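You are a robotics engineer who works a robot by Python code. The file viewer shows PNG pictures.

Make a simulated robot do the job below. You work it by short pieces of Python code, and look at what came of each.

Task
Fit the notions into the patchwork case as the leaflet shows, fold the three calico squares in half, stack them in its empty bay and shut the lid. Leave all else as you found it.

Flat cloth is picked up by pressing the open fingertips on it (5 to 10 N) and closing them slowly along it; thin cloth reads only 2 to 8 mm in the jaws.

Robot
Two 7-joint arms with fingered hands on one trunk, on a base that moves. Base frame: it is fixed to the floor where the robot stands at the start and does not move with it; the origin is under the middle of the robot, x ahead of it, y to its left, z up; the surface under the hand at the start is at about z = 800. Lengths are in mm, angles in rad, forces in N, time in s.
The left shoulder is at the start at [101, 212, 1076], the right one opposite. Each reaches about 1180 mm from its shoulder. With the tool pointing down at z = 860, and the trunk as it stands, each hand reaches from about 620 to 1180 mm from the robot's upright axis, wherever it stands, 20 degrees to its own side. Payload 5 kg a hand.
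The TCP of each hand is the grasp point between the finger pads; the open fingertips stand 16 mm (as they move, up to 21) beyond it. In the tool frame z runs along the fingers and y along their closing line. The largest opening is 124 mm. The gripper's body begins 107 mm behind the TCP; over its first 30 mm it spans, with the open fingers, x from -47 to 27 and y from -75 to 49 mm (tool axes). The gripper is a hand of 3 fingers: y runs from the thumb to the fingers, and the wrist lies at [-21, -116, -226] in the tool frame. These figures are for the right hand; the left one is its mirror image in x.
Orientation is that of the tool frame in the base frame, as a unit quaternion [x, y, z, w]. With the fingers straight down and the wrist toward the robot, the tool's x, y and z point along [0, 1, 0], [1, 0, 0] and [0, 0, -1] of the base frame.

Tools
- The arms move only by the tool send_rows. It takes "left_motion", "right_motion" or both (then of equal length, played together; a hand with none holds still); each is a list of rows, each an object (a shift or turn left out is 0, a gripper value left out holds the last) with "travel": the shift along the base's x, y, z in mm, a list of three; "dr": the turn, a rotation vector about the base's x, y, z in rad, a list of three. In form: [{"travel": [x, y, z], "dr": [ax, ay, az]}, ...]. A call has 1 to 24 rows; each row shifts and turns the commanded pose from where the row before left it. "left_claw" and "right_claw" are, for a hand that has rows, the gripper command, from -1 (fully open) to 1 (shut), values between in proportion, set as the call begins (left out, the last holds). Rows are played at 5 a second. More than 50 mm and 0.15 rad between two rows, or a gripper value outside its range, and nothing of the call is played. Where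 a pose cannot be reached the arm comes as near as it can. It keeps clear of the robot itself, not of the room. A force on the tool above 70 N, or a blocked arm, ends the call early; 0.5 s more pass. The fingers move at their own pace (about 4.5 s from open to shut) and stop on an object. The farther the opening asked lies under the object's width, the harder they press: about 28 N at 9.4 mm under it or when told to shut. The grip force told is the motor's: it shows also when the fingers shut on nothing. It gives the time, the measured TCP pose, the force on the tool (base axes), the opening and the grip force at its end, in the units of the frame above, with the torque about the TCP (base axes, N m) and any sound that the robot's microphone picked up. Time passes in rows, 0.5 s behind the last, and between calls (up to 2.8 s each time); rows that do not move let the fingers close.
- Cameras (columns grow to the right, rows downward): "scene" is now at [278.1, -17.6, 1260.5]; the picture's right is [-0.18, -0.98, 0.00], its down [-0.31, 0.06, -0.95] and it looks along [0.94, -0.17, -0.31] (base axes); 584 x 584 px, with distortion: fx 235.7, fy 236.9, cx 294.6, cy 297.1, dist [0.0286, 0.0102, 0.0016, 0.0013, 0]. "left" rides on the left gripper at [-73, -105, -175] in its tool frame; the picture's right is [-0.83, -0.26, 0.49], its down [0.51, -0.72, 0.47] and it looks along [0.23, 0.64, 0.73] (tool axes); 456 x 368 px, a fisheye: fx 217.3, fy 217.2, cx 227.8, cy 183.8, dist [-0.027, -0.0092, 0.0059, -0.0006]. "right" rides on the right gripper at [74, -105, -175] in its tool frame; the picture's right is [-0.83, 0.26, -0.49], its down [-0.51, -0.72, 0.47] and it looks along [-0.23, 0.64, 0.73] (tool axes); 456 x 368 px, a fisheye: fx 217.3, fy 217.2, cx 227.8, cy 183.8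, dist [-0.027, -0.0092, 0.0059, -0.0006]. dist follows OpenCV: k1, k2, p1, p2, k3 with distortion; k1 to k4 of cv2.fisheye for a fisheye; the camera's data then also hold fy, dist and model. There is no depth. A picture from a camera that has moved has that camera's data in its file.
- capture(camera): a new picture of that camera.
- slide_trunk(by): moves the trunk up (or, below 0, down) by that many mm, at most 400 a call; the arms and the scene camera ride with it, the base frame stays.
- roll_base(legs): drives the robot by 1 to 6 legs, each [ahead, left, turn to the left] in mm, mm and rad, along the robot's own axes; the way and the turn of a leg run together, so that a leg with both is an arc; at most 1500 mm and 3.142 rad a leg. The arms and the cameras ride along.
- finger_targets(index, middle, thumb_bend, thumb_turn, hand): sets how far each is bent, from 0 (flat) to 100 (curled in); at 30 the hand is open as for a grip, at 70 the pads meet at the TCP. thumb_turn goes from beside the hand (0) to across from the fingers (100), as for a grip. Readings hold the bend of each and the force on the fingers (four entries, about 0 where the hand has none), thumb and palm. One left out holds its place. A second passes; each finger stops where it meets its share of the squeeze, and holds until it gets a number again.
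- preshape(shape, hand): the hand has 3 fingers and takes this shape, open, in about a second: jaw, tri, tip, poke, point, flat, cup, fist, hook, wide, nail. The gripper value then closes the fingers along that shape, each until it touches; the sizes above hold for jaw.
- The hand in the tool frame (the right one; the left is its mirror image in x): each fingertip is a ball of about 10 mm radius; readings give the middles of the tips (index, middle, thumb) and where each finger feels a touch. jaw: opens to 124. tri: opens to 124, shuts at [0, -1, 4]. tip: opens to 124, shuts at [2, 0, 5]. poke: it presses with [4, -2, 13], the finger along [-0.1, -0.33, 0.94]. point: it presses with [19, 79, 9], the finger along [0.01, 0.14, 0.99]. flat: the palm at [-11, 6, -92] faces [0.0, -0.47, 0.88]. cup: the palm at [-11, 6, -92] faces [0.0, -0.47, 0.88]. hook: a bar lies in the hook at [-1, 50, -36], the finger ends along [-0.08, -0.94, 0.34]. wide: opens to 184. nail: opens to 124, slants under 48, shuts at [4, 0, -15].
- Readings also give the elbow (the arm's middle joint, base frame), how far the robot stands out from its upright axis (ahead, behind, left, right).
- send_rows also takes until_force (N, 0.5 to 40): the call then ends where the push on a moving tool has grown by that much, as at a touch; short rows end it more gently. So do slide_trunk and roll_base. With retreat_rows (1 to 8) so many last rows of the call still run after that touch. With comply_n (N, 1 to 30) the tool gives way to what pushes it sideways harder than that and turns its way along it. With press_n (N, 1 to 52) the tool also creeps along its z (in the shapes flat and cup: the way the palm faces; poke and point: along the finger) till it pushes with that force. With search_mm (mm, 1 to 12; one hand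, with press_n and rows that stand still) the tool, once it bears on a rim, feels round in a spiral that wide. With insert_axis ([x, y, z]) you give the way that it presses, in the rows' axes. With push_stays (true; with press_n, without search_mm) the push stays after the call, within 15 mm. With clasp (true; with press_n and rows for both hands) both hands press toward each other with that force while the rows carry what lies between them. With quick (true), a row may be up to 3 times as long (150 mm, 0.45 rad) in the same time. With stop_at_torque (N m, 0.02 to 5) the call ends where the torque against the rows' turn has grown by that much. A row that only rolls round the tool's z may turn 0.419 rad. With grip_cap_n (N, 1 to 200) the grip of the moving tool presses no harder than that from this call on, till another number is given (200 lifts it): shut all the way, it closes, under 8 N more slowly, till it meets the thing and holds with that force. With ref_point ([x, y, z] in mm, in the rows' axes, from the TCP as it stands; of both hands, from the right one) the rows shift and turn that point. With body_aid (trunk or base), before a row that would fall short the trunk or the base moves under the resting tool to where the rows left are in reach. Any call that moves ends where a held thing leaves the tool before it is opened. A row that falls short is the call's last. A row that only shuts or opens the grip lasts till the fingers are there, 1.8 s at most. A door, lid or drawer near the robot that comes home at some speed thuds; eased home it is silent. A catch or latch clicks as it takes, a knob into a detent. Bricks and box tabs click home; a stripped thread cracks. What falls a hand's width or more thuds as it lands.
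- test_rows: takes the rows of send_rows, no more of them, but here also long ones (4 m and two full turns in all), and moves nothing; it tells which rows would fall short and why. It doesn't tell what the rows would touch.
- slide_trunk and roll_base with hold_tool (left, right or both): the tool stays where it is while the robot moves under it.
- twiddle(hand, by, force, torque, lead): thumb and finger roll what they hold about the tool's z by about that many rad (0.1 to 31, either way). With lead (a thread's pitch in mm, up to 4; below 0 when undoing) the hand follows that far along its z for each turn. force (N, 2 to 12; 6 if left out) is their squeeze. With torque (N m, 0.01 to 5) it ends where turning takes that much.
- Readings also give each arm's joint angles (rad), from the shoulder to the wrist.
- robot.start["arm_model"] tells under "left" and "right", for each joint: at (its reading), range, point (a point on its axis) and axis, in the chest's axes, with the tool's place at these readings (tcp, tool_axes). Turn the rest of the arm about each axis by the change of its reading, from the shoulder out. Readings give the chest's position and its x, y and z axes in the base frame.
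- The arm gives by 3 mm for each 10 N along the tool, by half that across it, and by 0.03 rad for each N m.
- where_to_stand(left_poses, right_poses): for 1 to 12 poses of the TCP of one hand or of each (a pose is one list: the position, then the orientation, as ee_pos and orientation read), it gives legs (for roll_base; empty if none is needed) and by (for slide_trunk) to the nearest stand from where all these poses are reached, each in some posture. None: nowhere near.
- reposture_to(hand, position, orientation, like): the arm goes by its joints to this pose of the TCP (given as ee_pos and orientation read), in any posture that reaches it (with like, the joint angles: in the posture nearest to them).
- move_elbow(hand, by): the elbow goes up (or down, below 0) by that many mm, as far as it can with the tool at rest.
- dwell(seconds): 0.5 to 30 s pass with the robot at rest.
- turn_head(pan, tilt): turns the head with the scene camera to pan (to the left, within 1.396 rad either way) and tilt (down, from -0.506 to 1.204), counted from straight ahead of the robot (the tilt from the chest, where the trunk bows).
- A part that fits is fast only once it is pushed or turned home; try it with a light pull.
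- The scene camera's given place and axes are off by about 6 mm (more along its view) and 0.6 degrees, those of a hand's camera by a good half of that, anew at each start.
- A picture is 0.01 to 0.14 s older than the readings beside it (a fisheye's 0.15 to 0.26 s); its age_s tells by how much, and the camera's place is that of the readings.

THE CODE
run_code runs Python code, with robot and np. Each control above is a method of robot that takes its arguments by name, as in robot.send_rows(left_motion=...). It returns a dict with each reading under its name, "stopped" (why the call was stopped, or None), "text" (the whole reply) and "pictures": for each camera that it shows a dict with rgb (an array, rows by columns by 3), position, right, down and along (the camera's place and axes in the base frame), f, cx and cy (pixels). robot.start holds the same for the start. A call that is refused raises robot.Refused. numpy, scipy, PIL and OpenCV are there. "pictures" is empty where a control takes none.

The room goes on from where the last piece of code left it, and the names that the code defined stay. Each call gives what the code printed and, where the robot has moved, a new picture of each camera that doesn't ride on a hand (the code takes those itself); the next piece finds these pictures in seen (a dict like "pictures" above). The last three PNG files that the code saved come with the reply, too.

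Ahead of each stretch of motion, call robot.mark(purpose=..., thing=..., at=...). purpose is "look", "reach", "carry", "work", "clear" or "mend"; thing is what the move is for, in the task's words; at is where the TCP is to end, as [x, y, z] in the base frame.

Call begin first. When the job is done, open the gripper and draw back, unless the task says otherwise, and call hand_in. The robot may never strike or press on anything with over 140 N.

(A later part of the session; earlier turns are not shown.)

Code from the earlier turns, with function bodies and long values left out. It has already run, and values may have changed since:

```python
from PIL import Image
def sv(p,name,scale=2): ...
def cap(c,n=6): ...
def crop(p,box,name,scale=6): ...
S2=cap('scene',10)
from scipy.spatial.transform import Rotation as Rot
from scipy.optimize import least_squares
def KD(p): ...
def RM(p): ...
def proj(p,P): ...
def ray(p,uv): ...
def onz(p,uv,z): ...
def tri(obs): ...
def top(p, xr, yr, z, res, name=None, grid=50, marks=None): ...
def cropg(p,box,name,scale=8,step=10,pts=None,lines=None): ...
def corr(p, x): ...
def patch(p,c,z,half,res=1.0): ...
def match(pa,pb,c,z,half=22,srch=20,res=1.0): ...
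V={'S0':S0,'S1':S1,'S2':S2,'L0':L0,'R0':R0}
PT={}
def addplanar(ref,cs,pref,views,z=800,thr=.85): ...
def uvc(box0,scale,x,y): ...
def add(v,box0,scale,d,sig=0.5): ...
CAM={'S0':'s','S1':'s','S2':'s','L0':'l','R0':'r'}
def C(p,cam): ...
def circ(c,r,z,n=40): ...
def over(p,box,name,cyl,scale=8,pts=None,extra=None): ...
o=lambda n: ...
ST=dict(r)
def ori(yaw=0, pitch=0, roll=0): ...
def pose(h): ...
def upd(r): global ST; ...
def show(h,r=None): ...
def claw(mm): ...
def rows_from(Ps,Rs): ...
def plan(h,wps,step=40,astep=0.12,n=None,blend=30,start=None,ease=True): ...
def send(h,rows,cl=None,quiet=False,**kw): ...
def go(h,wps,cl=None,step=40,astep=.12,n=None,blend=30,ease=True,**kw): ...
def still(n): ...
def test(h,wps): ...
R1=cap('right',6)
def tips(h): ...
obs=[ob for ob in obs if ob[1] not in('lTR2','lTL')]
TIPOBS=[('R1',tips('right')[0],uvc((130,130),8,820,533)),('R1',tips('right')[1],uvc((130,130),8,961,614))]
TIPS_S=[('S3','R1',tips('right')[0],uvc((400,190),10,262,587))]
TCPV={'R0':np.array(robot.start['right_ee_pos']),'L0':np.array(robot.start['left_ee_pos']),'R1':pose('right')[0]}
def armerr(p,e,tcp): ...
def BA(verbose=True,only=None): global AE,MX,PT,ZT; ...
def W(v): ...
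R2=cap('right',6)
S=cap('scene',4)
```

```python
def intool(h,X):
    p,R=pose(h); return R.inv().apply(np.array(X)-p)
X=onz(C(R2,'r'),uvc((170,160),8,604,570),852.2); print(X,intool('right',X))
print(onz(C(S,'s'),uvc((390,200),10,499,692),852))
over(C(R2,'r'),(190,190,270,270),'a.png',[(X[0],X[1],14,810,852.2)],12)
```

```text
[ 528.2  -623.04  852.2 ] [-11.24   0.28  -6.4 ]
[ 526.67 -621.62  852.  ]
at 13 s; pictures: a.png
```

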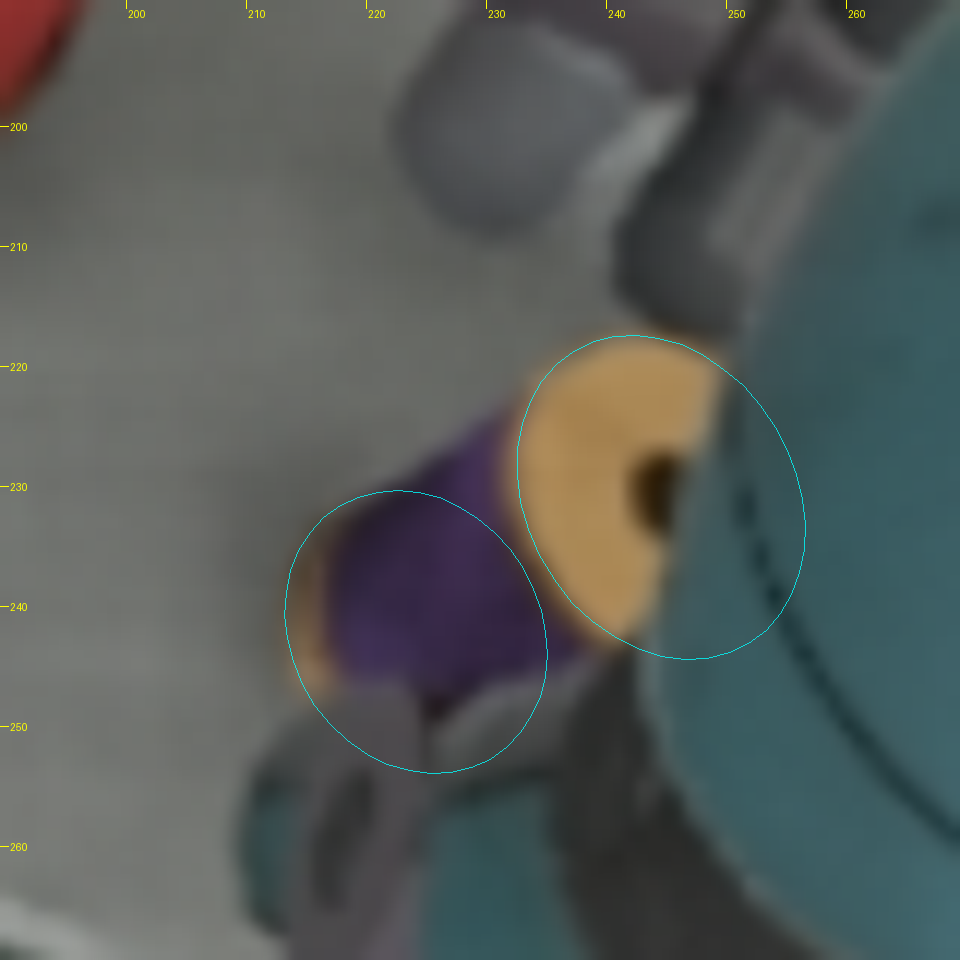

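```python
robot.mark(purpose="mend", thing="purple spool", at=[527.2,-619.8,846])
go('right',[((527.2,-619.8,846),ori(0))],n=2)
send('right',still(5),cl=claw(16),grip_cap_n=18)
print(ST['right_fingertips'])
R2=cap('right',6)
cropg(R2,(190,180,270,270),'a.png',10,pts=proj(C(R2,'r'),tips('right')))
```

```text
[right] t=13.3 p=[ 527.4 -620.2  846. ] yaw/pitch/roll=[ 0.08 -0.    0.  ] F=[0.0, 0.0, 0.0] T=[-0.01, 0.0, 0.0] open=43.9 grip=0.0 ff=[0.1, 0.1, 0.1, 0.0, 0.0, 0.0] stopped=None
   > right joints allow a turn about the tool's z of: [1.745, -2.443]
[right] t=15.6 p=[ 527.4 -619.9  846. ] yaw/pitch/roll=[ 0.08 -0.    0.  ] F=[0.0, 0.1, 0.0] T=[-0.02, -0.01, -0.02] open=19.0 grip=11.2 ff=[3.1, 5.1, 0.1, 0.0, 7.7, 0.1] stopped=None
   > left_mean force: [0.16, 0.55, -0.01]
   > right_mean force: [0.02, 0.09, -0.02]
   > right_touch: [[4.8, 10.4, 4.3], [-13.9, 12.1, 3.7], [-2.3, -11.4, 2.9]]
   > right joints allow a turn about the tool's z of: [1.745, -2.443]
[[8.9, 17.2, 3.6], [-16.4, 19.3, 4.7], [1.1, -18.9, 3.1]]
at 16 s; pictures: scene, a.png
```

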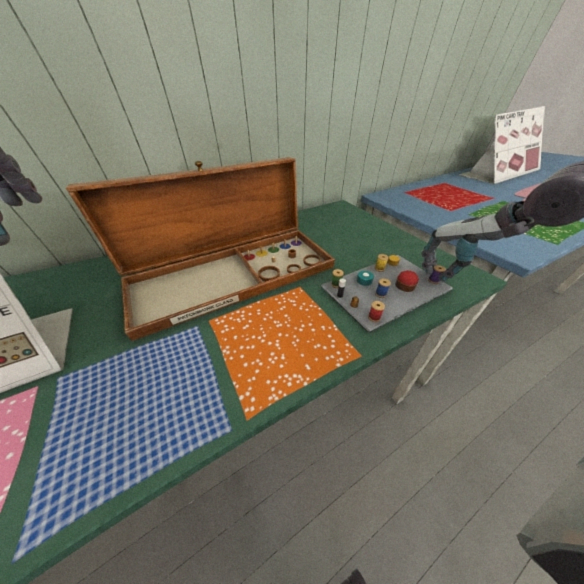

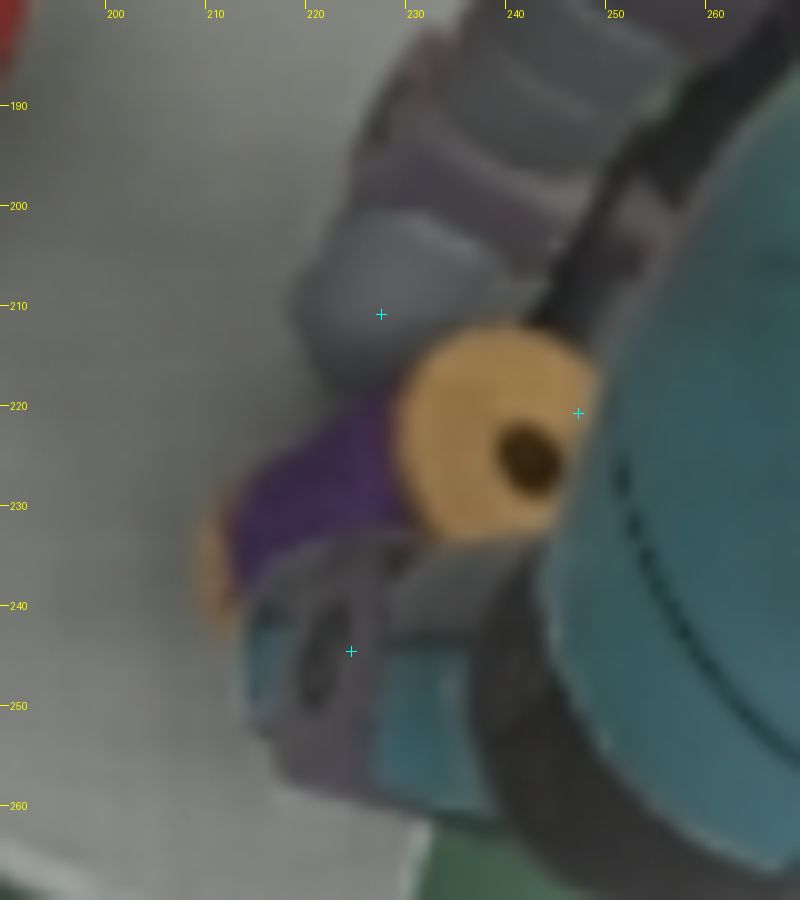

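```python
X=onz(C(R2,'r'),uvc((190,180),10,531,461),852.2); print(X,intool('right',X))
over(C(R2,'r'),(190,190,270,270),'b.png',[(X[0],X[1],14.2,810,852.2)],10)
off=intool('right',X)
def tcp_for(target,R,off): return np.array(target,float)-R.apply(off)
Rp=ori(15); T=tcp_for((893.2,-391,0),Rp,off*[1,1,0]); T[2]=888
robot.mark(purpose="carry", thing="purple spool", at=[T[0],T[1],845])
p0=pose('right')[0]
go('right',[(p0+[0,0,80],ori(0)),((T[0]-25,T[1]-15,922),Rp),(T,Rp)],blend=45,step=36)
print(ST['right_fingertips'],ST['right_joint angles'],ST['right_elbow'])
R3=cap('right',6); V['R3']=R3; CAM['R3']='r'; TCPV['R3']=pose('right')[0]
cropg(R3,(60,100,300,330),'a.png',5,pts=proj(C(R3,'r'),np.array([PT[k] for k in('dR','dY','dG','dB','dP','sock','tpeg')])))
```

```text
[ 531.34 -627.03  852.2 ] [-7.14  3.93 -6.2 ]
[right] t=19.4 p=[ 887.5 -384.7  888.7] yaw/pitch/roll=[14.79 -0.25 -0.05] F=[0.2, 0.2, -0.2] T=[-0.02, 0.02, 0.0] open=19.0 grip=8.7 ff=[2.8, 5.0, 0.0, 0.0, 6.9, 0.0] stopped=None
   > right_touch: [[4.9, 9.5, 4.1], [-13.6, 11.7, 5.1], [-2.6, -11.6, 3.2]]
   > right joints allow a turn about the tool's z of: [3.142, -1.745]
[[8.9, 17.2, 3.6], [-14.8, 18.2, 4.4], [1.1, -18.9, 3.1]] [1.707, 0.888, -0.705, 1.518, 1.11, -1.358, 0.147] [393.9, -568.0, 946.1]
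at 19 s; pictures: scene, b.png, a.png
```

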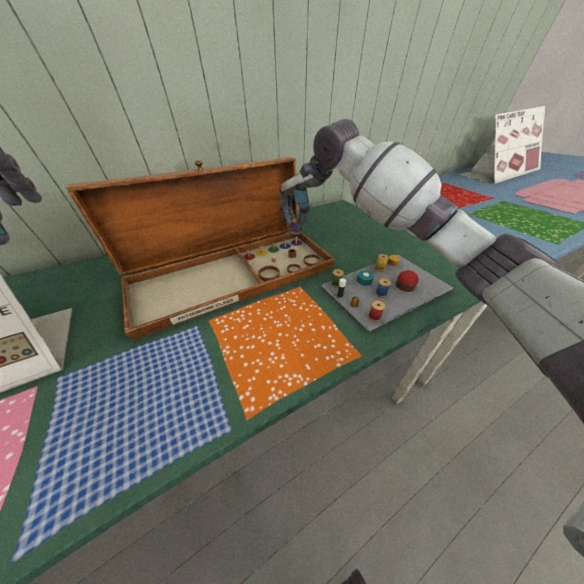

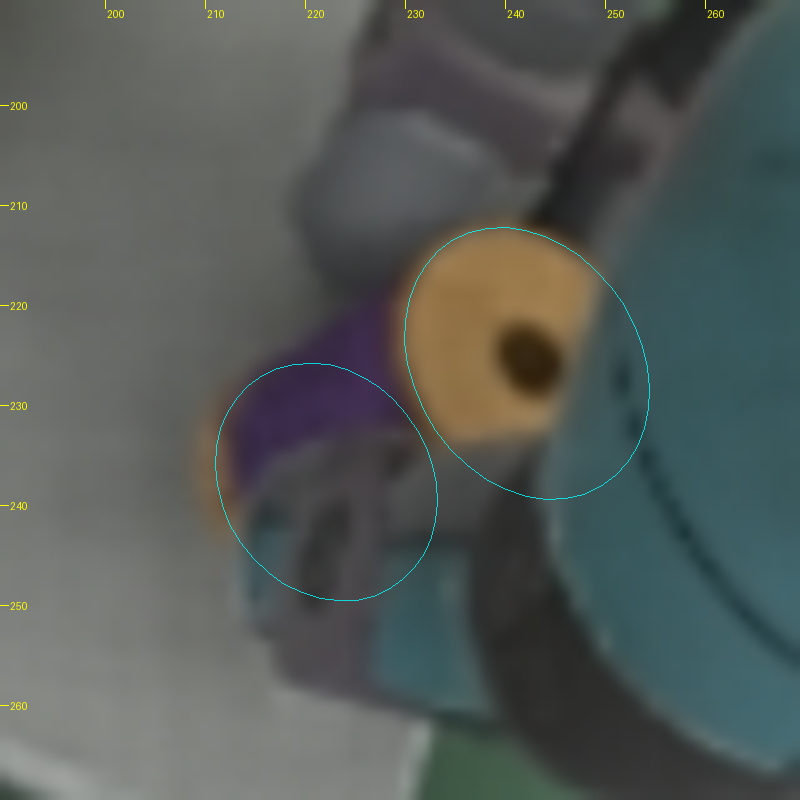

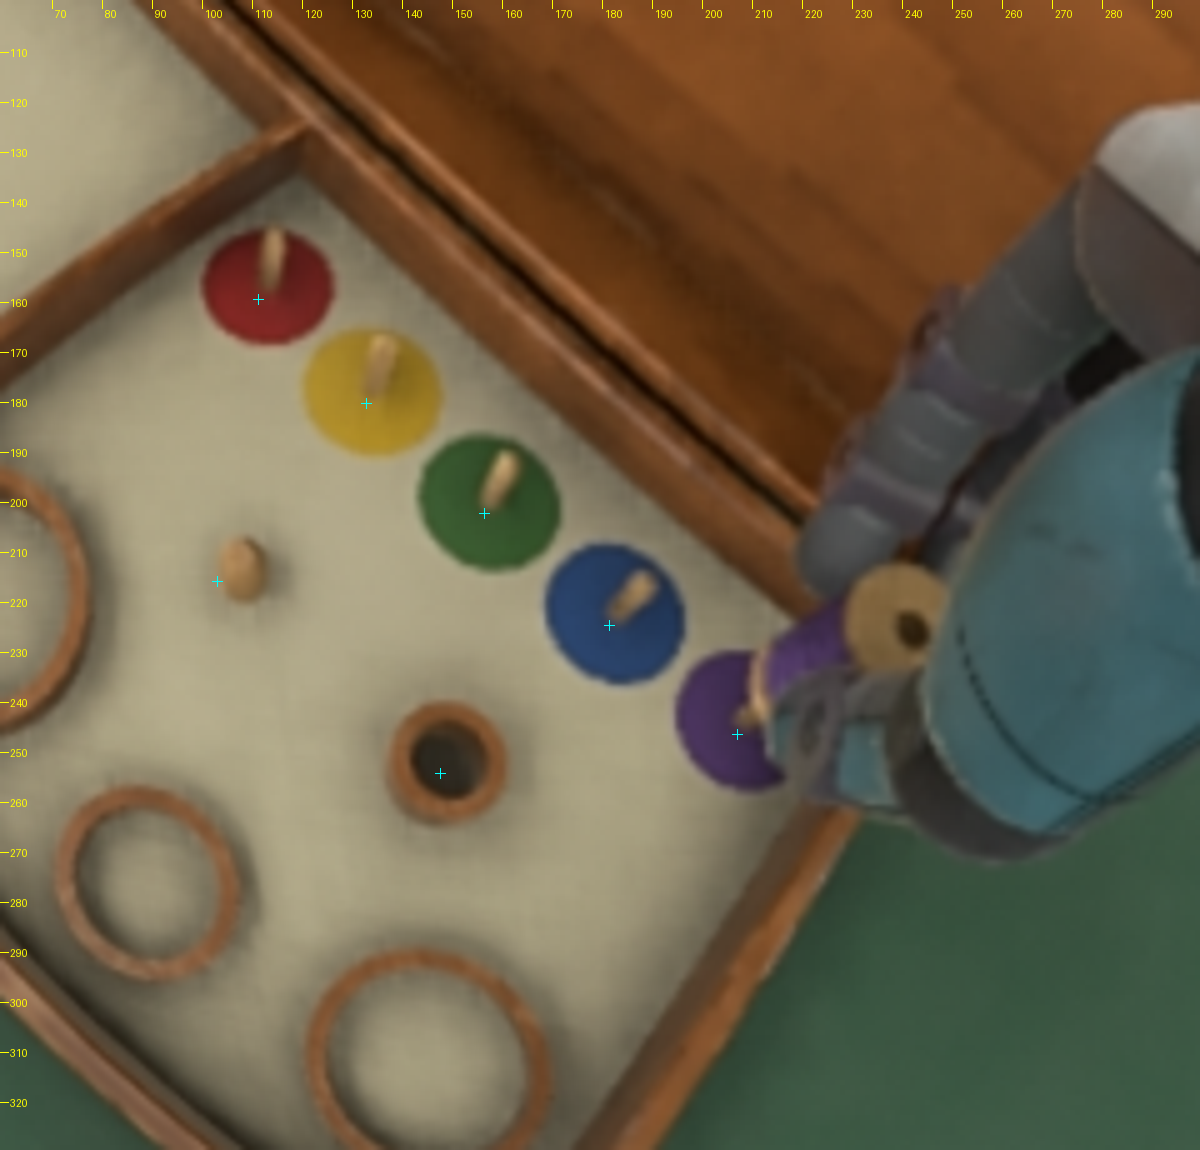

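```python
robot.mark(purpose="carry", thing="purple spool", at=[887.5,-384.7,888.7])
r=upd(robot.move_elbow(hand='right',by=100)); show('right',r); print(ST['right_joint angles'],ST['right_elbow'])
R3=cap('right',8); V['R3']=R3; CAM['R3']='r'; TCPV['R3']=pose('right')[0]
cropg(R3,(90,135,260,275),'a.png',8,pts=proj(C(R3,'r'),np.array([PT[k] for k in('dR','dY','dG','dB','dP','sock','tpeg')])))
S=cap('scene',6); cropg(S,(235,190,335,290),'b.png',10,pts=proj(C(S,'s'),tips('right')))
```

```text
[right] t=21.1 p=[ 887.1 -385.5  888.2] yaw/pitch/roll=[14.79 -0.11 -0.23] F=[-0.1, -0.1, -0.2] T=[0.02, -0.02, 0.0] open=19.2 grip=8.1 ff=[2.2, 4.7, 0.1, 0.0, 5.7, 0.1] stopped=None
   > right_touch: [[5.1, 10.2, 3.6], [-13.2, 12.6, 4.9], [-1.9, -11.3, 3.0]]
[2.082, 1.03, -1.307, 1.522, 1.346, -1.093, 0.244] [375.9, -604.0, 1051.0]
at 21 s; pictures: scene, a.png, b.png
```

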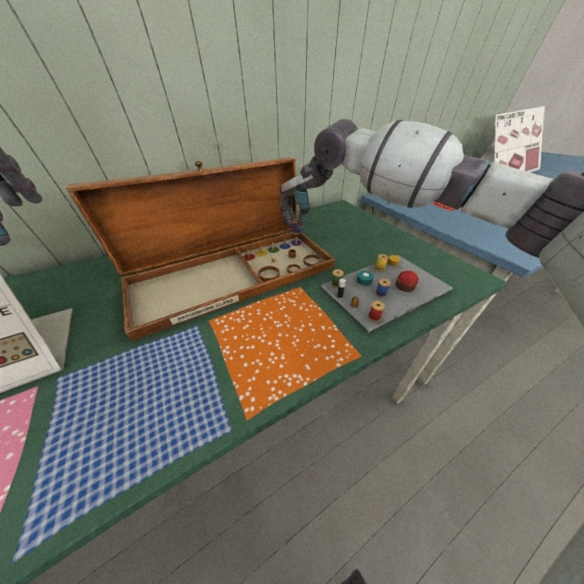

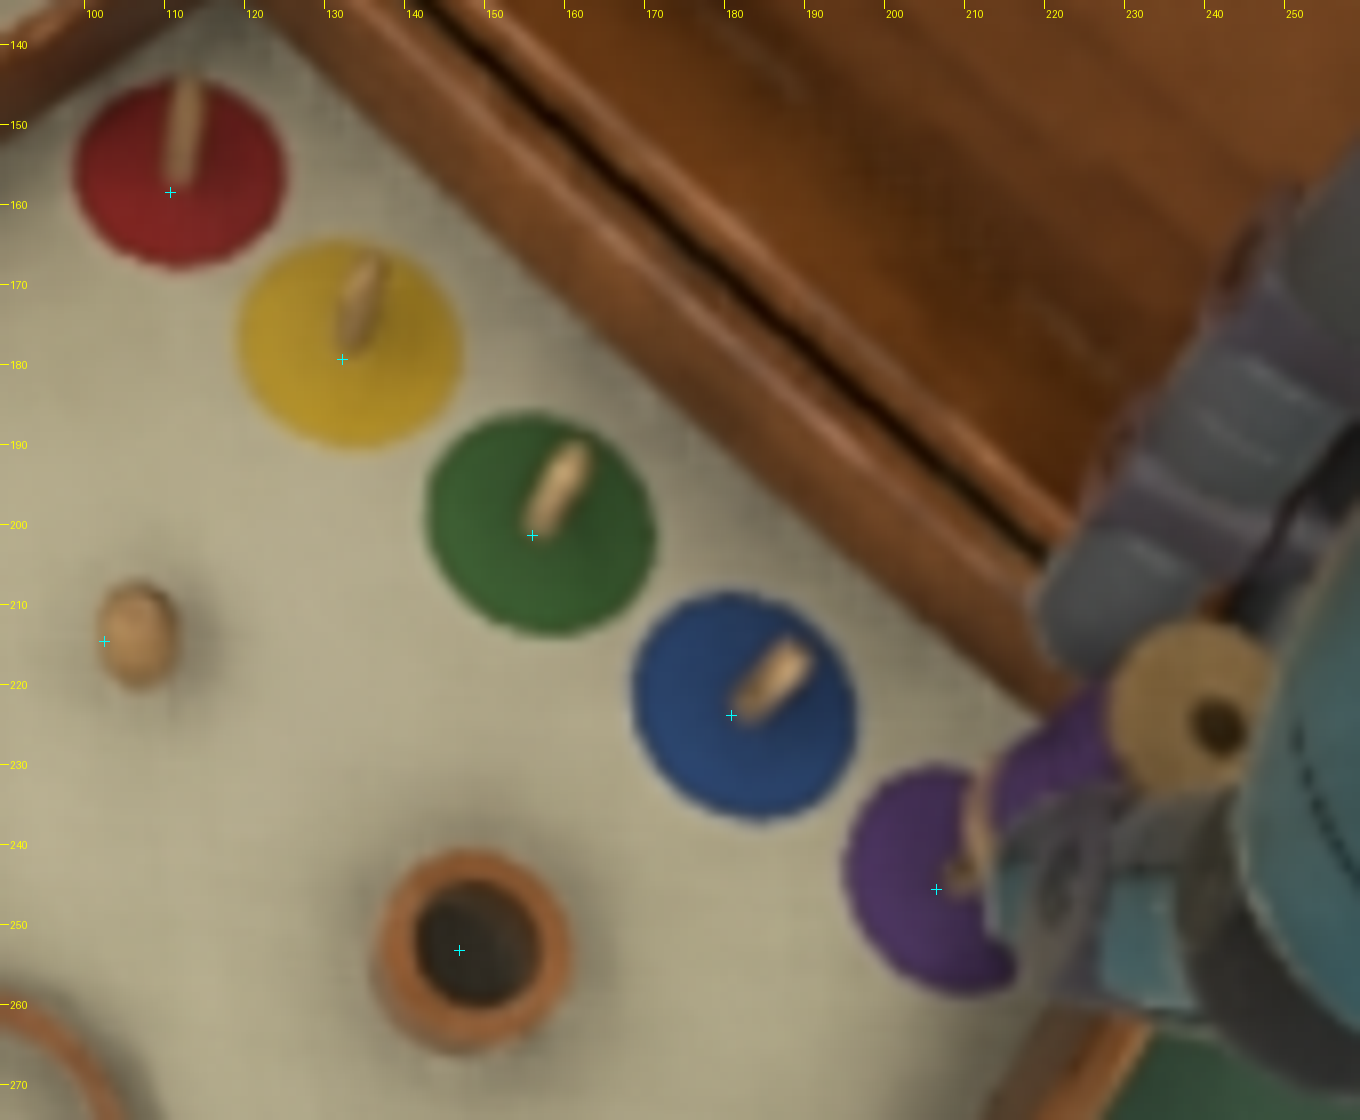

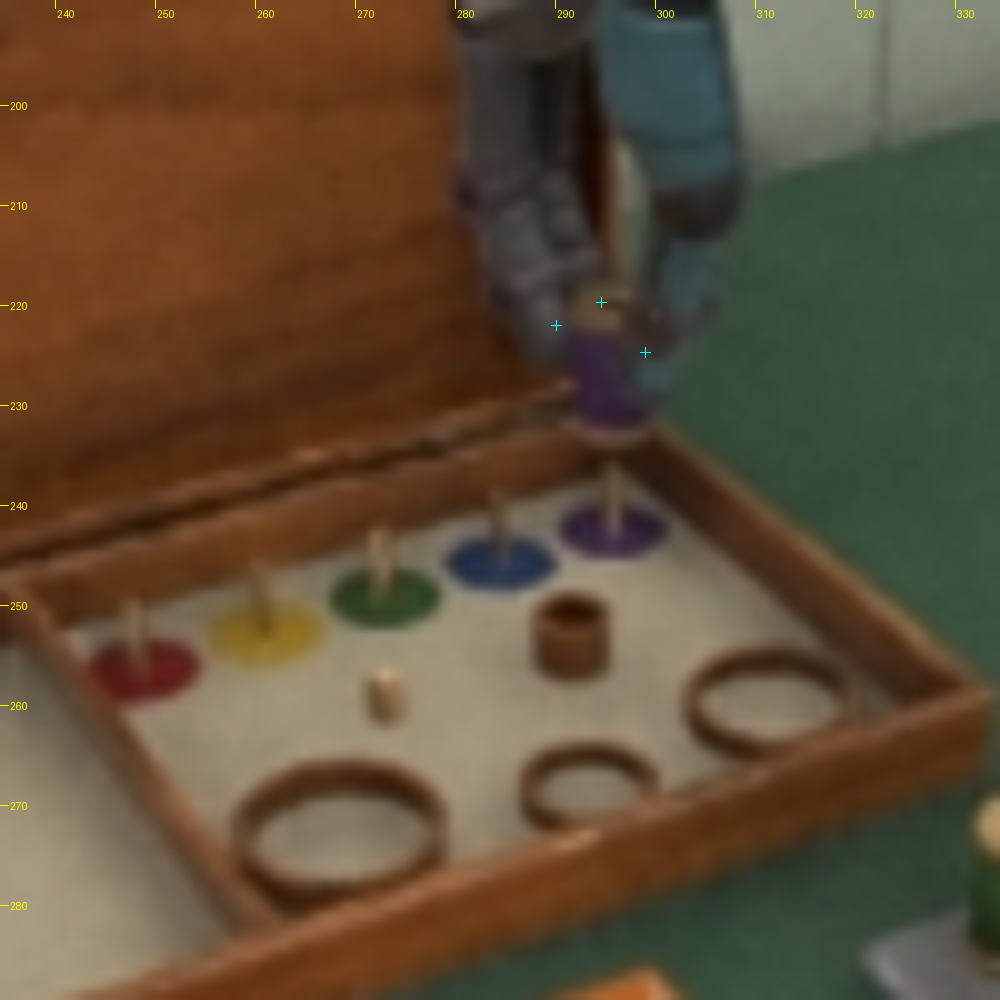

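```python
from scipy.ndimage import map_coordinates, gaussian_filter
def circ3(c,r,t,ax=(0,0)):
    Rr=Rot.from_rotvec([ax[0],ax[1],0])
    return np.array(c)+Rr.apply(np.stack([r*np.cos(t),r*np.sin(t),0*t],-1))
def edges(p,c,r,t,w=2.5,ax=(0,0),thr=6):
    im=p['rgb'].astype(np.float32)
    uv=proj(p,circ3(c,r,t,ax)); tg=proj(p,circ3(c,r,t+1e-3,ax))-uv; tg/=np.linalg.norm(tg,axis=1)[:,None]; nr=np.stack([tg[:,1],-tg[:,0]],-1)
    s=np.arange(-w-.5,w+.51,.1); Q=uv[:,None]+nr[:,None]*s[None,:,None]
    pr=np.stack([map_coordinates(im[...,k],[Q[...,1],Q[...,0]],order=3,mode='nearest') for k in range(3)],-1)
    g=np.linalg.norm(pr[:,10:]-pr[:,:-10],axis=-1); ss=s[5:-5]; k=g.argmax(1)
    ok=(k>0)&(k<len(ss)-1)&(g.max(1)>thr)
    return (uv+nr*ss[k][:,None])[ok],nr[ok],t[ok]
def fitcirc(p,c,r,t=None,free_r=True,ws=(3,2,1.2)):
    if t is None: t=np.linspace(0,2*np.pi,60,endpoint=False)
    c=np.array(c,float)
    for w in ws:
        E,N,tt=edges(p,c,r,t,w)
        f=lambda x:((proj(p,circ3([x[0],x[1],c[2]],x[2] if free_r else r,tt))-E)*N).sum(1)
        s=least_squares(f,[c[0],c[1],r],loss='cauchy',f_scale=.25); c[:2]=s.x[:2]
        if free_r: r=s.x[2]
    return c,r,np.median(np.abs(s.fun)),len(tt)
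q=C(R3,'r')
for k in('dR','dY','dG','dB','dP'):
    c,rr,e,n=fitcirc(q,[PT[k][0]+2.5,PT[k][1],809],18); print(k,c,round(rr,2),round(e,2),n,c-PT[k])
    obs.append(('R3',k,proj(q,c),0.2))
c,rr,e,n=fitcirc(q,[831.5,-341,826.2],7.7); print('sock in',c,rr,e,n); obs.append(('R3','sock',proj(q,c),0.3))
print('sock out',fitcirc(q,[831.5,-341,826.2],12))
# spool
p,R=pose('right')
for zt in(-6.2,-8,-10):
    X=onz(q,(241.6,225.3),p[2]-zt); c,rr,e,n=fitcirc(q,X,3.7,ws=(1.5,1)); 
    t=np.linspace(0,2*np.pi,90,endpoint=False); uv=proj(q,circ3(c,14.5,t)); t=t[(uv[:,0]<246.5)&(uv[:,1]<229)]
    E,N,tt=edges(q,c,14.5,t,2); P=np.array([onz(q,e_,c[2]) for e_ in E]); 
    print(zt,'hole',c,intool('right',c),round(rr,2),'outer r',np.median(np.linalg.norm(P[:,:2]-c[:2],axis=1)).round(2))
```

```text
dR [ 892.85 -215.52  809.  ] 19.49 0.09 59 [ 4.31  2.41 -0.26]
dY [ 893.95 -259.82  809.  ] 19.6 0.09 60 [2.92 1.39 0.71]
dG [ 895.1  -304.15  809.  ] 19.63 0.1 60 [2.7  0.36 0.5 ]
dB [ 896.21 -348.34  809.  ] 19.49 0.11 60 [ 3.28 -0.61 -0.15]
dP [ 897.46 -392.93  809.  ] 19.76 0.17 44 [ 4.04 -1.89 -0.44]
sock in [ 831.12 -341.67  826.2 ] 9.055076119020928 0.09983837721058726 60
sock out (array([ 831.12, -341.67,  826.2 ]), np.float64(9.049860834143264), np.float64(0.09578853271761205), 60)
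-6.2 hole [ 892.79 -391.13  894.4 ] [-6.92  4.06 -6.18] 3.81 outer r 14.28
-8 hole [ 891.45 -390.6   896.2 ] [-6.07  2.88 -7.98] 3.77 outer r 14.16
-10 hole [ 889.94 -389.99  898.2 ] [-5.11  1.58 -9.98] 3.72 outer r 13.97
at 21 s; pictures: none, as the robot has not moved
```

```python
def setobs(v,k,uv,sg):
    global obs
    obs=[ob for ob in obs if not(ob[0]==v and ob[1]==k)]; obs.append((v,k,np.array(uv),sg))
obs=[ob for ob in obs if not(ob[1]=='tpeg')]
for v in('R0','R1','S2','S0','L0','S3'):
    q=W(v)
    for k in('dR','dY','dG','dB','dP'):
        c,rr,e,n=fitcirc(q,[PT[k][0],PT[k][1],809],19.2,free_r=False,ws=(1.5,1))
        print(v,k,c,round(e,2),n,end=' | ')
        setobs(v,k,proj(q,c),0.25 if not(k=='dR' and v[0]!='R') else .6)
    print()
BA(only=('dR','dY','dG','dB','dP','sock','hR','hG','hB','hY','ncap','wax','tape'))
```

```text
R0 dR [ 889.88 -218.09  809.  ] 0.22 60 | R0 dY [ 890.67 -261.28  809.  ] 0.19 57 | R0 dG [ 892.34 -304.61  809.  ] 0.09 60 | R0 dB [ 893.15 -348.13  809.  ] 0.21 59 | R0 dP [ 894.16 -390.91  809.  ] 0.19 60 | 
R1 dR [ 889.08 -217.98  809.  ] 0.12 58 | R1 dY [ 889.87 -260.82  809.  ] 0.1 50 | R1 dG [ 891.39 -304.45  809.  ] 0.11 60 | R1 dB [ 892.94 -347.61  809.  ] 0.11 60 | R1 dP [ 894.06 -391.41  809.  ] 0.11 51 | 
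S2 dR [ 888.55 -216.91  809.  ] 0.1 55 | S2 dY [ 889.65 -261.17  809.  ] 0.11 52 | S2 dG [ 890.99 -303.91  809.  ] 0.17 60 | S2 dB [ 892.91 -348.33  809.  ] 0.16 60 | S2 dP [ 893.48 -391.66  809.  ] 0.15 55 | 
S0 dR [ 889.03 -217.01  809.  ] 0.11 58 | S0 dY [ 890.38 -260.8   809.  ] 0.11 52 | S0 dG [ 891.1  -304.19  809.  ] 0.15 60 | S0 dB [ 892.67 -347.54  809.  ] 0.12 60 | S0 dP [ 893.81 -390.55  809.  ] 0.22 58 | 
L0 dR [ 889.93 -217.53  809.  ] 0.21 48 | L0 dY [ 890.71 -261.28  809.  ] 0.22 50 | L0 dG [ 892.15 -304.6   809.  ] 0.18 59 | L0 dB [ 893.21 -348.49  809.  ] 0.17 60 | L0 dP [ 894.22 -391.92  809.  ] 0.18 52 | 
S3 dR [ 889.13 -217.25  809.  ] 0.1 53 | S3 dY [ 889.73 -261.04  809.  ] 0.18 53 | S3 dG [ 891.17 -304.09  809.  ] 0.12 59 | S3 dB [ 892.64 -348.18  809.  ] 0.2 60 | S3 dP [ 893.55 -391.87  809.  ] 0.13 53 | 
{'s': array([-0.8962, -2.4669, -2.8689,  0.0051,  0.0001, -0.0011]), 'l': array([ 0.162 , -0.2156,  0.0749, -0.0025,  0.0004,  0.0006]), 'r': array([ 0.1853,  1.5024,  3.3119,  0.0007, -0.007 ,  0.0001])} 800.4114870327539 0.3848733974056409
{'L0': array([ 0.1452, -0.2326, -0.0163,  0.0008,  0.0025,  0.0005]), 'R0': array([ 1.2395,  0.4614, -4.2406,  0.0032,  0.0031,  0.0032]), 'R1': array([ 0.6234,  1.1381,  0.2484,  0.0014, -0.0023,  0.0004]), 'R3': array([-0.8004,  0.4678, -4.5643, -0.001 ,  0.0001, -0.0006])}
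dB [ 893.1 -348.   809.2] [('R3', [0.0, 0.0]), ('R0', [-0.1, -0.0]), ('R1', [0.0, -0.0]), ('S2', [-0.1, 0.0]), ('S0', [0.1, -0.0]), ('L0', [0.0, 0.1]), ('S3', [-0.1, -0.0])]
dG [ 892.3 -304.6  808.6] [('R3', [0.0, -0.0]), ('R0', [-0.1, 0.1]), ('R1', [0.0, 0.0]), ('S2', [0.1, -0.1]), ('S0', [-0.0, -0.0]), ('L0', [0.0, 0.1]), ('S3', [0.0, -0.0])]
dP [ 894.4 -391.6  808.9] [('R3', [-0.0, -0.0]), ('R0', [0.2, 0.1]), ('R1', [-0.0, -0.0]), ('S2', [-0.1, -0.0]), ('S0', [0.2, -0.0]), ('L0', [-0.0, 0.0]), ('S3', [-0.2, 0.0])]
dR [ 890.1 -217.7  808.6] [('R3', [0.0, 0.0]), ('R0', [-0.2, -0.0]), ('R1', [-0.0, -0.0]), ('S2', [0.1, -0.1]), ('S0', [0.1, -0.0]), ('L0', [0.1, 0.1]), ('S3', [0.1, -0.0])]
dY [ 891.  -261.2  808.7] [('R3', [-0.0, 0.0]), ('R0', [-0.1, -0.0]), ('R1', [0.2, -0.0]), ('S2', [-0.1, -0.1]), ('S0', [0.0, 0.0]), ('L0', [-0.0, 0.0]), ('S3', [-0.1, -0.1])]
hB [ 555.1 -457.6  851.8] [('S2', [0.2, 0.2]), ('S0', [-0.0, 0.0]), ('R1', [0.0, -0.1])]
hG [ 641.9 -379.1  852.2] [('S2', [0.1, 0.2]), ('R0', [0.0, -0.0]), ('S0', [-0.0, -0.1]), ('R1', [-0.0, 0.0])]
hR [ 501.  -386.   851.9] [('S2', [0.1, 0.1]), ('R0', [-0.1, -0.2]), ('S0', [0.1, 0.0]), ('R1', [0.0, -0.1])]
hY [ 642.  -534.9  852. ] [('S2', [-0.1, -0.0]), ('S0', [0.0, -0.0]), ('R1', [-0.0, 0.0])]
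ncap [ 600.8 -360.5  861.5] [('S2', [-0.1, 0.0]), ('R0', [0.7, -0.3]), ('S0', [0.0, 0.1]), ('R1', [-0.3, 0.1])]
sock [ 829.4 -341.2  825.7] [('S2', [0.0, 0.3]), ('R0', [0.6, -0.4]), ('S0', [0.2, 0.2]), ('L0', [0.2, -0.1]), ('R1', [0.3, 0.1]), ('R3', [-0.1, -0.1])]
tape [ 618.6 -457.6  832.6] [('S2', [0.2, 0.1]), ('S0', [-0.1, -0.2]), ('R1', [-0.1, 0.1])]
wax [ 644.1 -589.6  828.7] [('S2', [0.3, 0.1]), ('R0', [0.4, -0.8]), ('S0', [0.0, 0.1]), ('R1', [-0.2, 0.0])]
at 21 s; pictures: none, as the robot has not moved
```

```python
q=W('R1')
for k in('hR','hG','hB','hY'):
    c,rr,e,n=fitcirc(q,PT[k],14,ws=(2,1.2)); print(k,c,round(rr,2),round(e,2))
over(q,(25,85,205,200),'a.png',[(PT[k][0],PT[k][1],14,810,852) for k in('hR','hG','hB','hY')],7)
q=W('R3'); Sx=C(S,'s')
p,R=pose('right'); ims=[]
for i,zt in enumerate((-6.2,-10)):
    X=onz(q,(241.6,225.3),p[2]-zt-4.56); print(X)
    over(Sx,(280,210,310,250),f't{i}.png',[(X[0],X[1],14,X[2]-42,X[2]),(894.4,-391.6,2.7,809,835)],16)
    over(q,(200,205,260,265),f'u{i}.png',[(X[0],X[1],14,X[2]-42,X[2]),(894.4,-391.6,2.7,809,835)],10)
def hcat(names,out):
    I=[Image.open(n) for n in names]; o=Image.new('RGB',(sum(i.width for i in I),max(i.height for i in I))); x=0
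    for i in I: o.paste(i,(x,0)); x+=i.width
    o.save(out)
hcat(['t0.png','t1.png'],'b.png'); hcat(['u0.png','u1.png'],'c.png')
import os
os.utime('a.png')
```

```text
hR [ 500.51 -386.63  851.87] 14.04 0.19
hG [ 640.97 -379.94  852.21] 14.61 0.2
hB [ 554.48 -458.28  851.76] 14.19 0.16
hY [ 641.44 -535.16  851.99] 14.12 0.09
[ 891.76 -390.28  889.84]
[ 888.92 -389.14  893.64]
at 21 s; pictures: b.png, a.png, c.png
```

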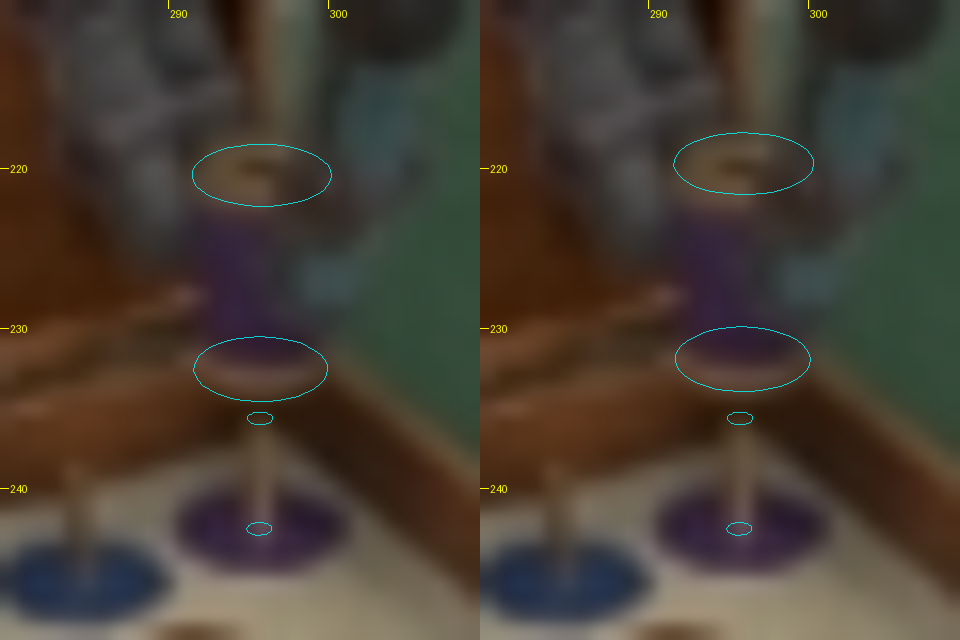

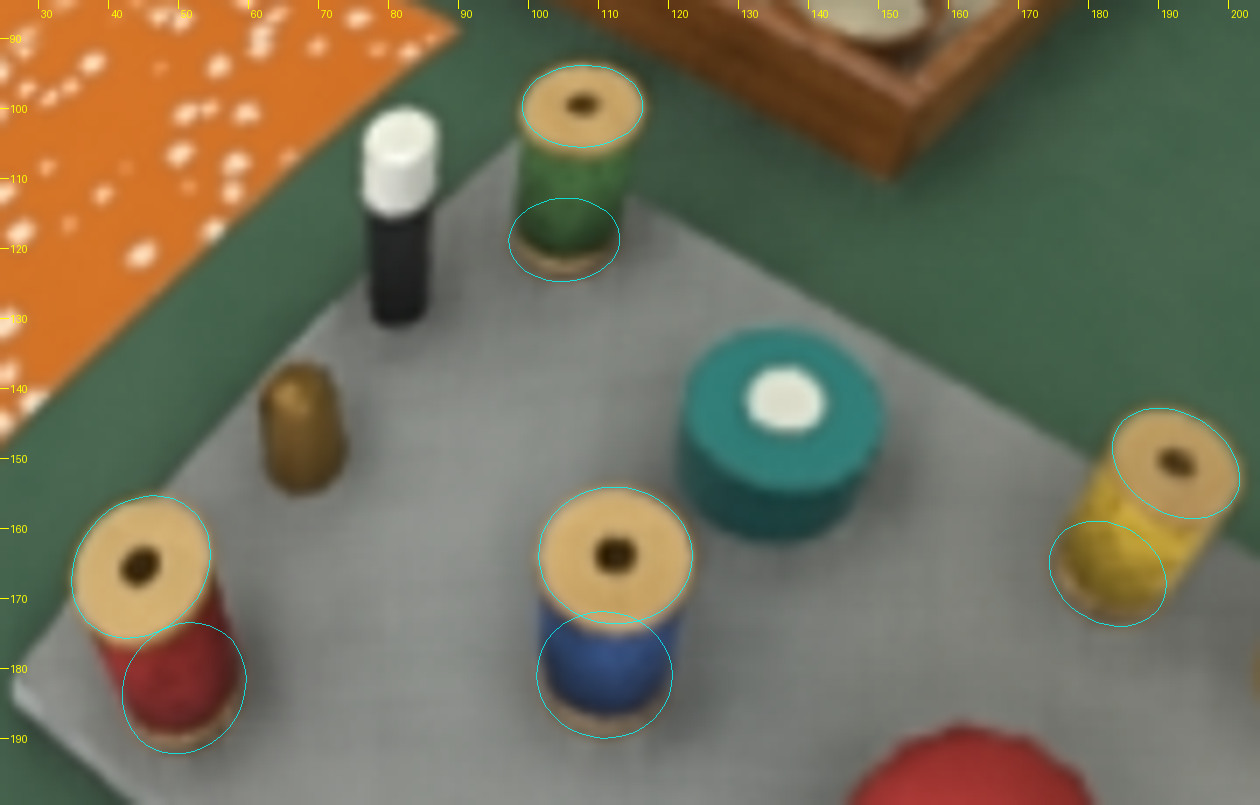

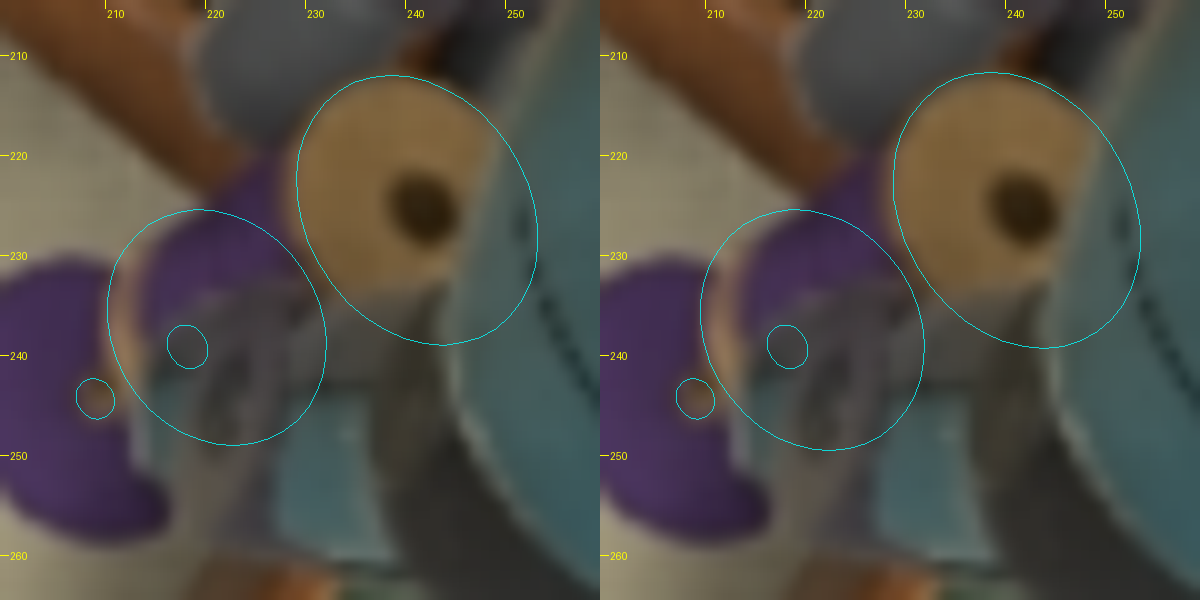

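```python
p,R=pose('right'); T=p+[4.3,-2.0,-7]
robot.mark(purpose="carry", thing="purple spool", at=[T[0],T[1],847])
go('right',[(T,Rp)],n=2)
r=send('right',[{'travel':[0,0,-3.2],'dr':[0,0,0]}]*12,until_force=3)
print(ST['right_fingertips'])
R4=cap('right',4); cropg(R4,(170,180,270,280),'a.png',8)
```

```text
[right] t=22.0 p=[ 891.2 -387.5  881. ] yaw/pitch/roll=[14.79 -0.11 -0.23] F=[0.0, 0.1, 0.0] T=[-0.02, 0.0, -0.01] open=19.8 grip=13.5 ff=[3.9, 6.9, 0.0, 0.0, 10.2, 0.1] stopped=None
   > right_touch: [[4.9, 9.5, 4.7], [-12.9, 11.8, 3.8], [-2.6, -10.9, 2.9]]
   > right joints allow a turn about the tool's z of: [3.142, -1.92]
[right] t=25.1 p=[ 891.6 -387.3  848.2] yaw/pitch/roll=[14.79 -0.02 -0.16] F=[-0.3, 0.0, 0.2] T=[-0.02, -0.02, -0.02] open=19.5 grip=10.5 ff=[3.1, 7.4, 0.0, 0.0, 9.5, 0.1] stopped=stopped in row 12 (right hand): the force on the tool changed by as much as was asked; the commanded pose now lies on the row's line, as far along as the tool got
   > right_touch: [[5.6, 9.9, 3.4], [-12.8, 12.3, 4.3], [-2.4, -10.5, 3.6]]
   > right joints allow a turn about the tool's z of: [3.142, -1.92]
   > stopped in row 12 (right hand): the force on the tool changed by as much as was asked; the commanded pose now lies on the row's line, as far along as the tool got
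[[9.4, 16.2, 4.8], [-15.9, 18.7, 3.7], [1.1, -18.9, 3.1]]
at 25 s; pictures: scene, a.png
```

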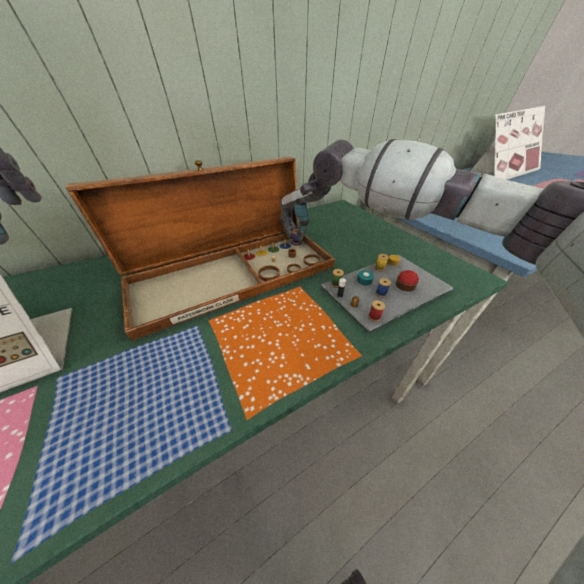

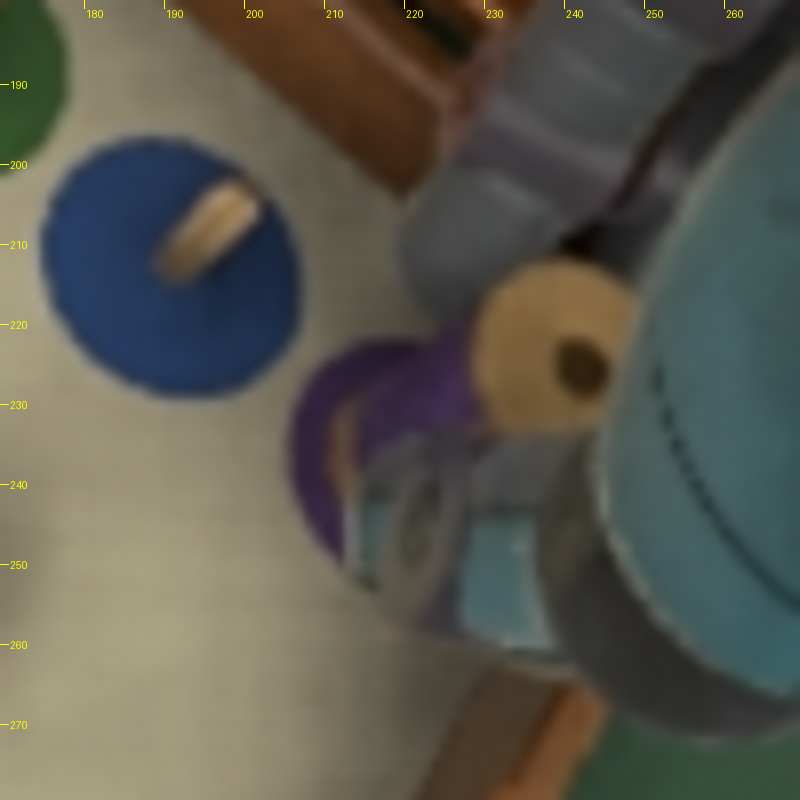

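```python
robot.mark(purpose="work", thing="purple spool", at=[891.6,-387.3,847])
r=send('right',still(5),press_n=6)
print(ST['right_fingertips'])
R4=cap('right',4); cropg(R4,(170,180,270,280),'a.png',8)
```

```text
[right] t=26.5 p=[ 891.1 -387.   846. ] yaw/pitch/roll=[14.79  0.46 -0.22] F=[-1.5, 0.5, 5.4] T=[-0.04, -0.27, 0.03] open=19.5 grip=10.2 ff=[2.6, 15.1, 0.0, 0.1, 8.9, 0.1] stopped=None
   > left_mean force: [-0.2, 0.26, 0.12]
   > right_mean force: [-1.0, 0.1, 3.87]
   > right_touch: [[5.1, 10.6, 4.6], [-13.1, 11.9, 3.5], [-2.1, -11.5, 3.2]]
   > right joints allow a turn about the tool's z of: [3.142, -1.92]
[[9.4, 16.2, 4.8], [-16.1, 17.5, 4.1], [1.1, -18.9, 3.1]]
at 26 s; pictures: scene, a.png
```

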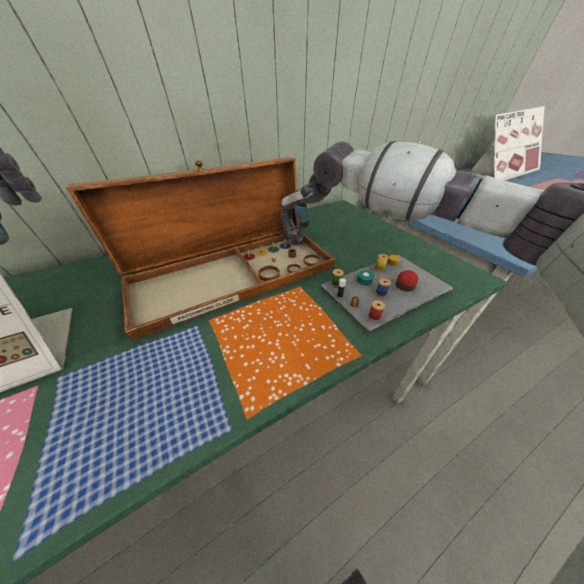

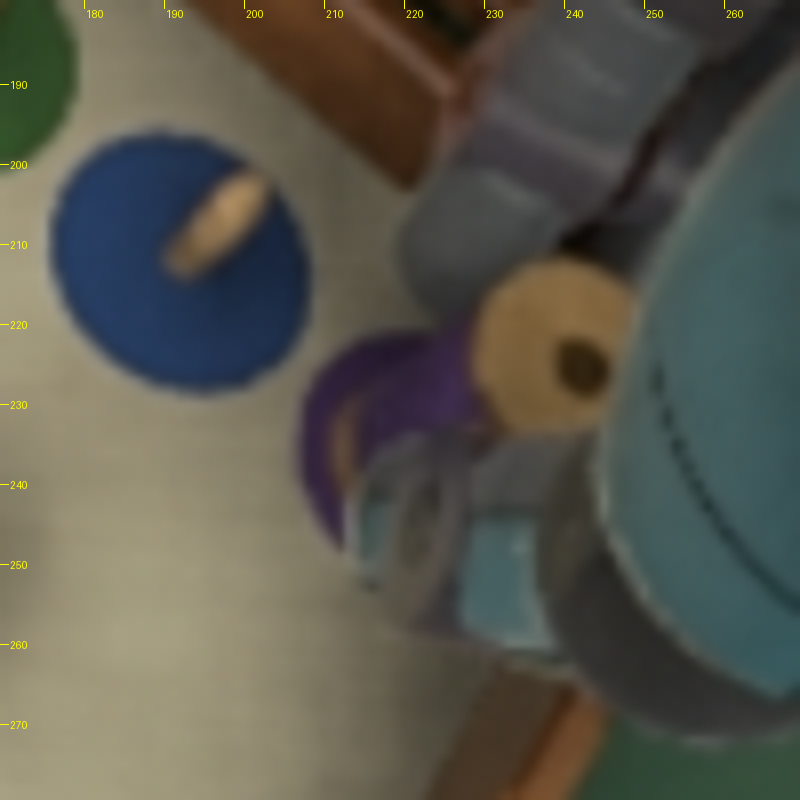

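```python
def dz(*v): return [{'travel':[0,0,float(a)],'dr':[0,0,0]} for a in v]
robot.mark(purpose="clear", thing="purple spool", at=[888,-388,900])
send('right',dz(1,1,0,1,4,12),cl=claw(30))
robot.mark(purpose="reach", thing="blue spool", at=[554,-454.5,850])
p0=pose('right')[0]
go('right',[(p0+[-5,0,45],Rp),((580,-450,915),ori(0)),((554,-454.5,885),ori(0))],cl=claw(46),blend=40,step=40)
print(ST['right_fingertips'],ST['right_joint angles'],ST['right_elbow'])
def hpic(v,h='right',n=5):
    V[v]=cap(h,n); CAM[v]=h[0]; TCPV[v]=pose(h)[0]; return V[v]
hpic('R5')
over(C(R5:=V['R5'],'r'),(0,0,456,368),'a.png',[(PT[k][0],PT[k][1],14,810,852) for k in('hR','hG','hB','hY')]+[(894.4,-391.6,14,809,851)],3,pts=tips('right'))
```

```text
[right] t=28.3 p=[ 890.8 -387.2  861.7] yaw/pitch/roll=[14.95  0.04  0.32] F=[0.1, 0.1, -0.2] T=[-0.01, 0.0, -0.01] open=31.2 grip=0.0 ff=[0.0, 0.0, 0.1, 0.0, 0.1, 0.0] stopped=None
   > right joints allow a turn about the tool's z of: [3.142, -1.92]
[right] t=31.1 p=[ 554.4 -454.4  884.7] yaw/pitch/roll=[ 0.16  0.08 -0.08] F=[-0.1, 0.0, 0.0] T=[0.0, -0.01, 0.0] open=45.5 grip=0.1 ff=[0.1, 0.1, 0.0, 0.0, 0.1, 0.1] stopped=None
   > right joints allow a turn about the tool's z of: [1.222, -3.665]
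[[9.3, 32.1, 4.5], [-15.7, 32.7, 4.6], [0.4, -32.6, 3.6]] [2.049, 1.756, -1.335, 2.332, 1.258, -1.075, 0.67] [50.0, -688.2, 1092.0]
at 31 s; pictures: scene, a.png
```

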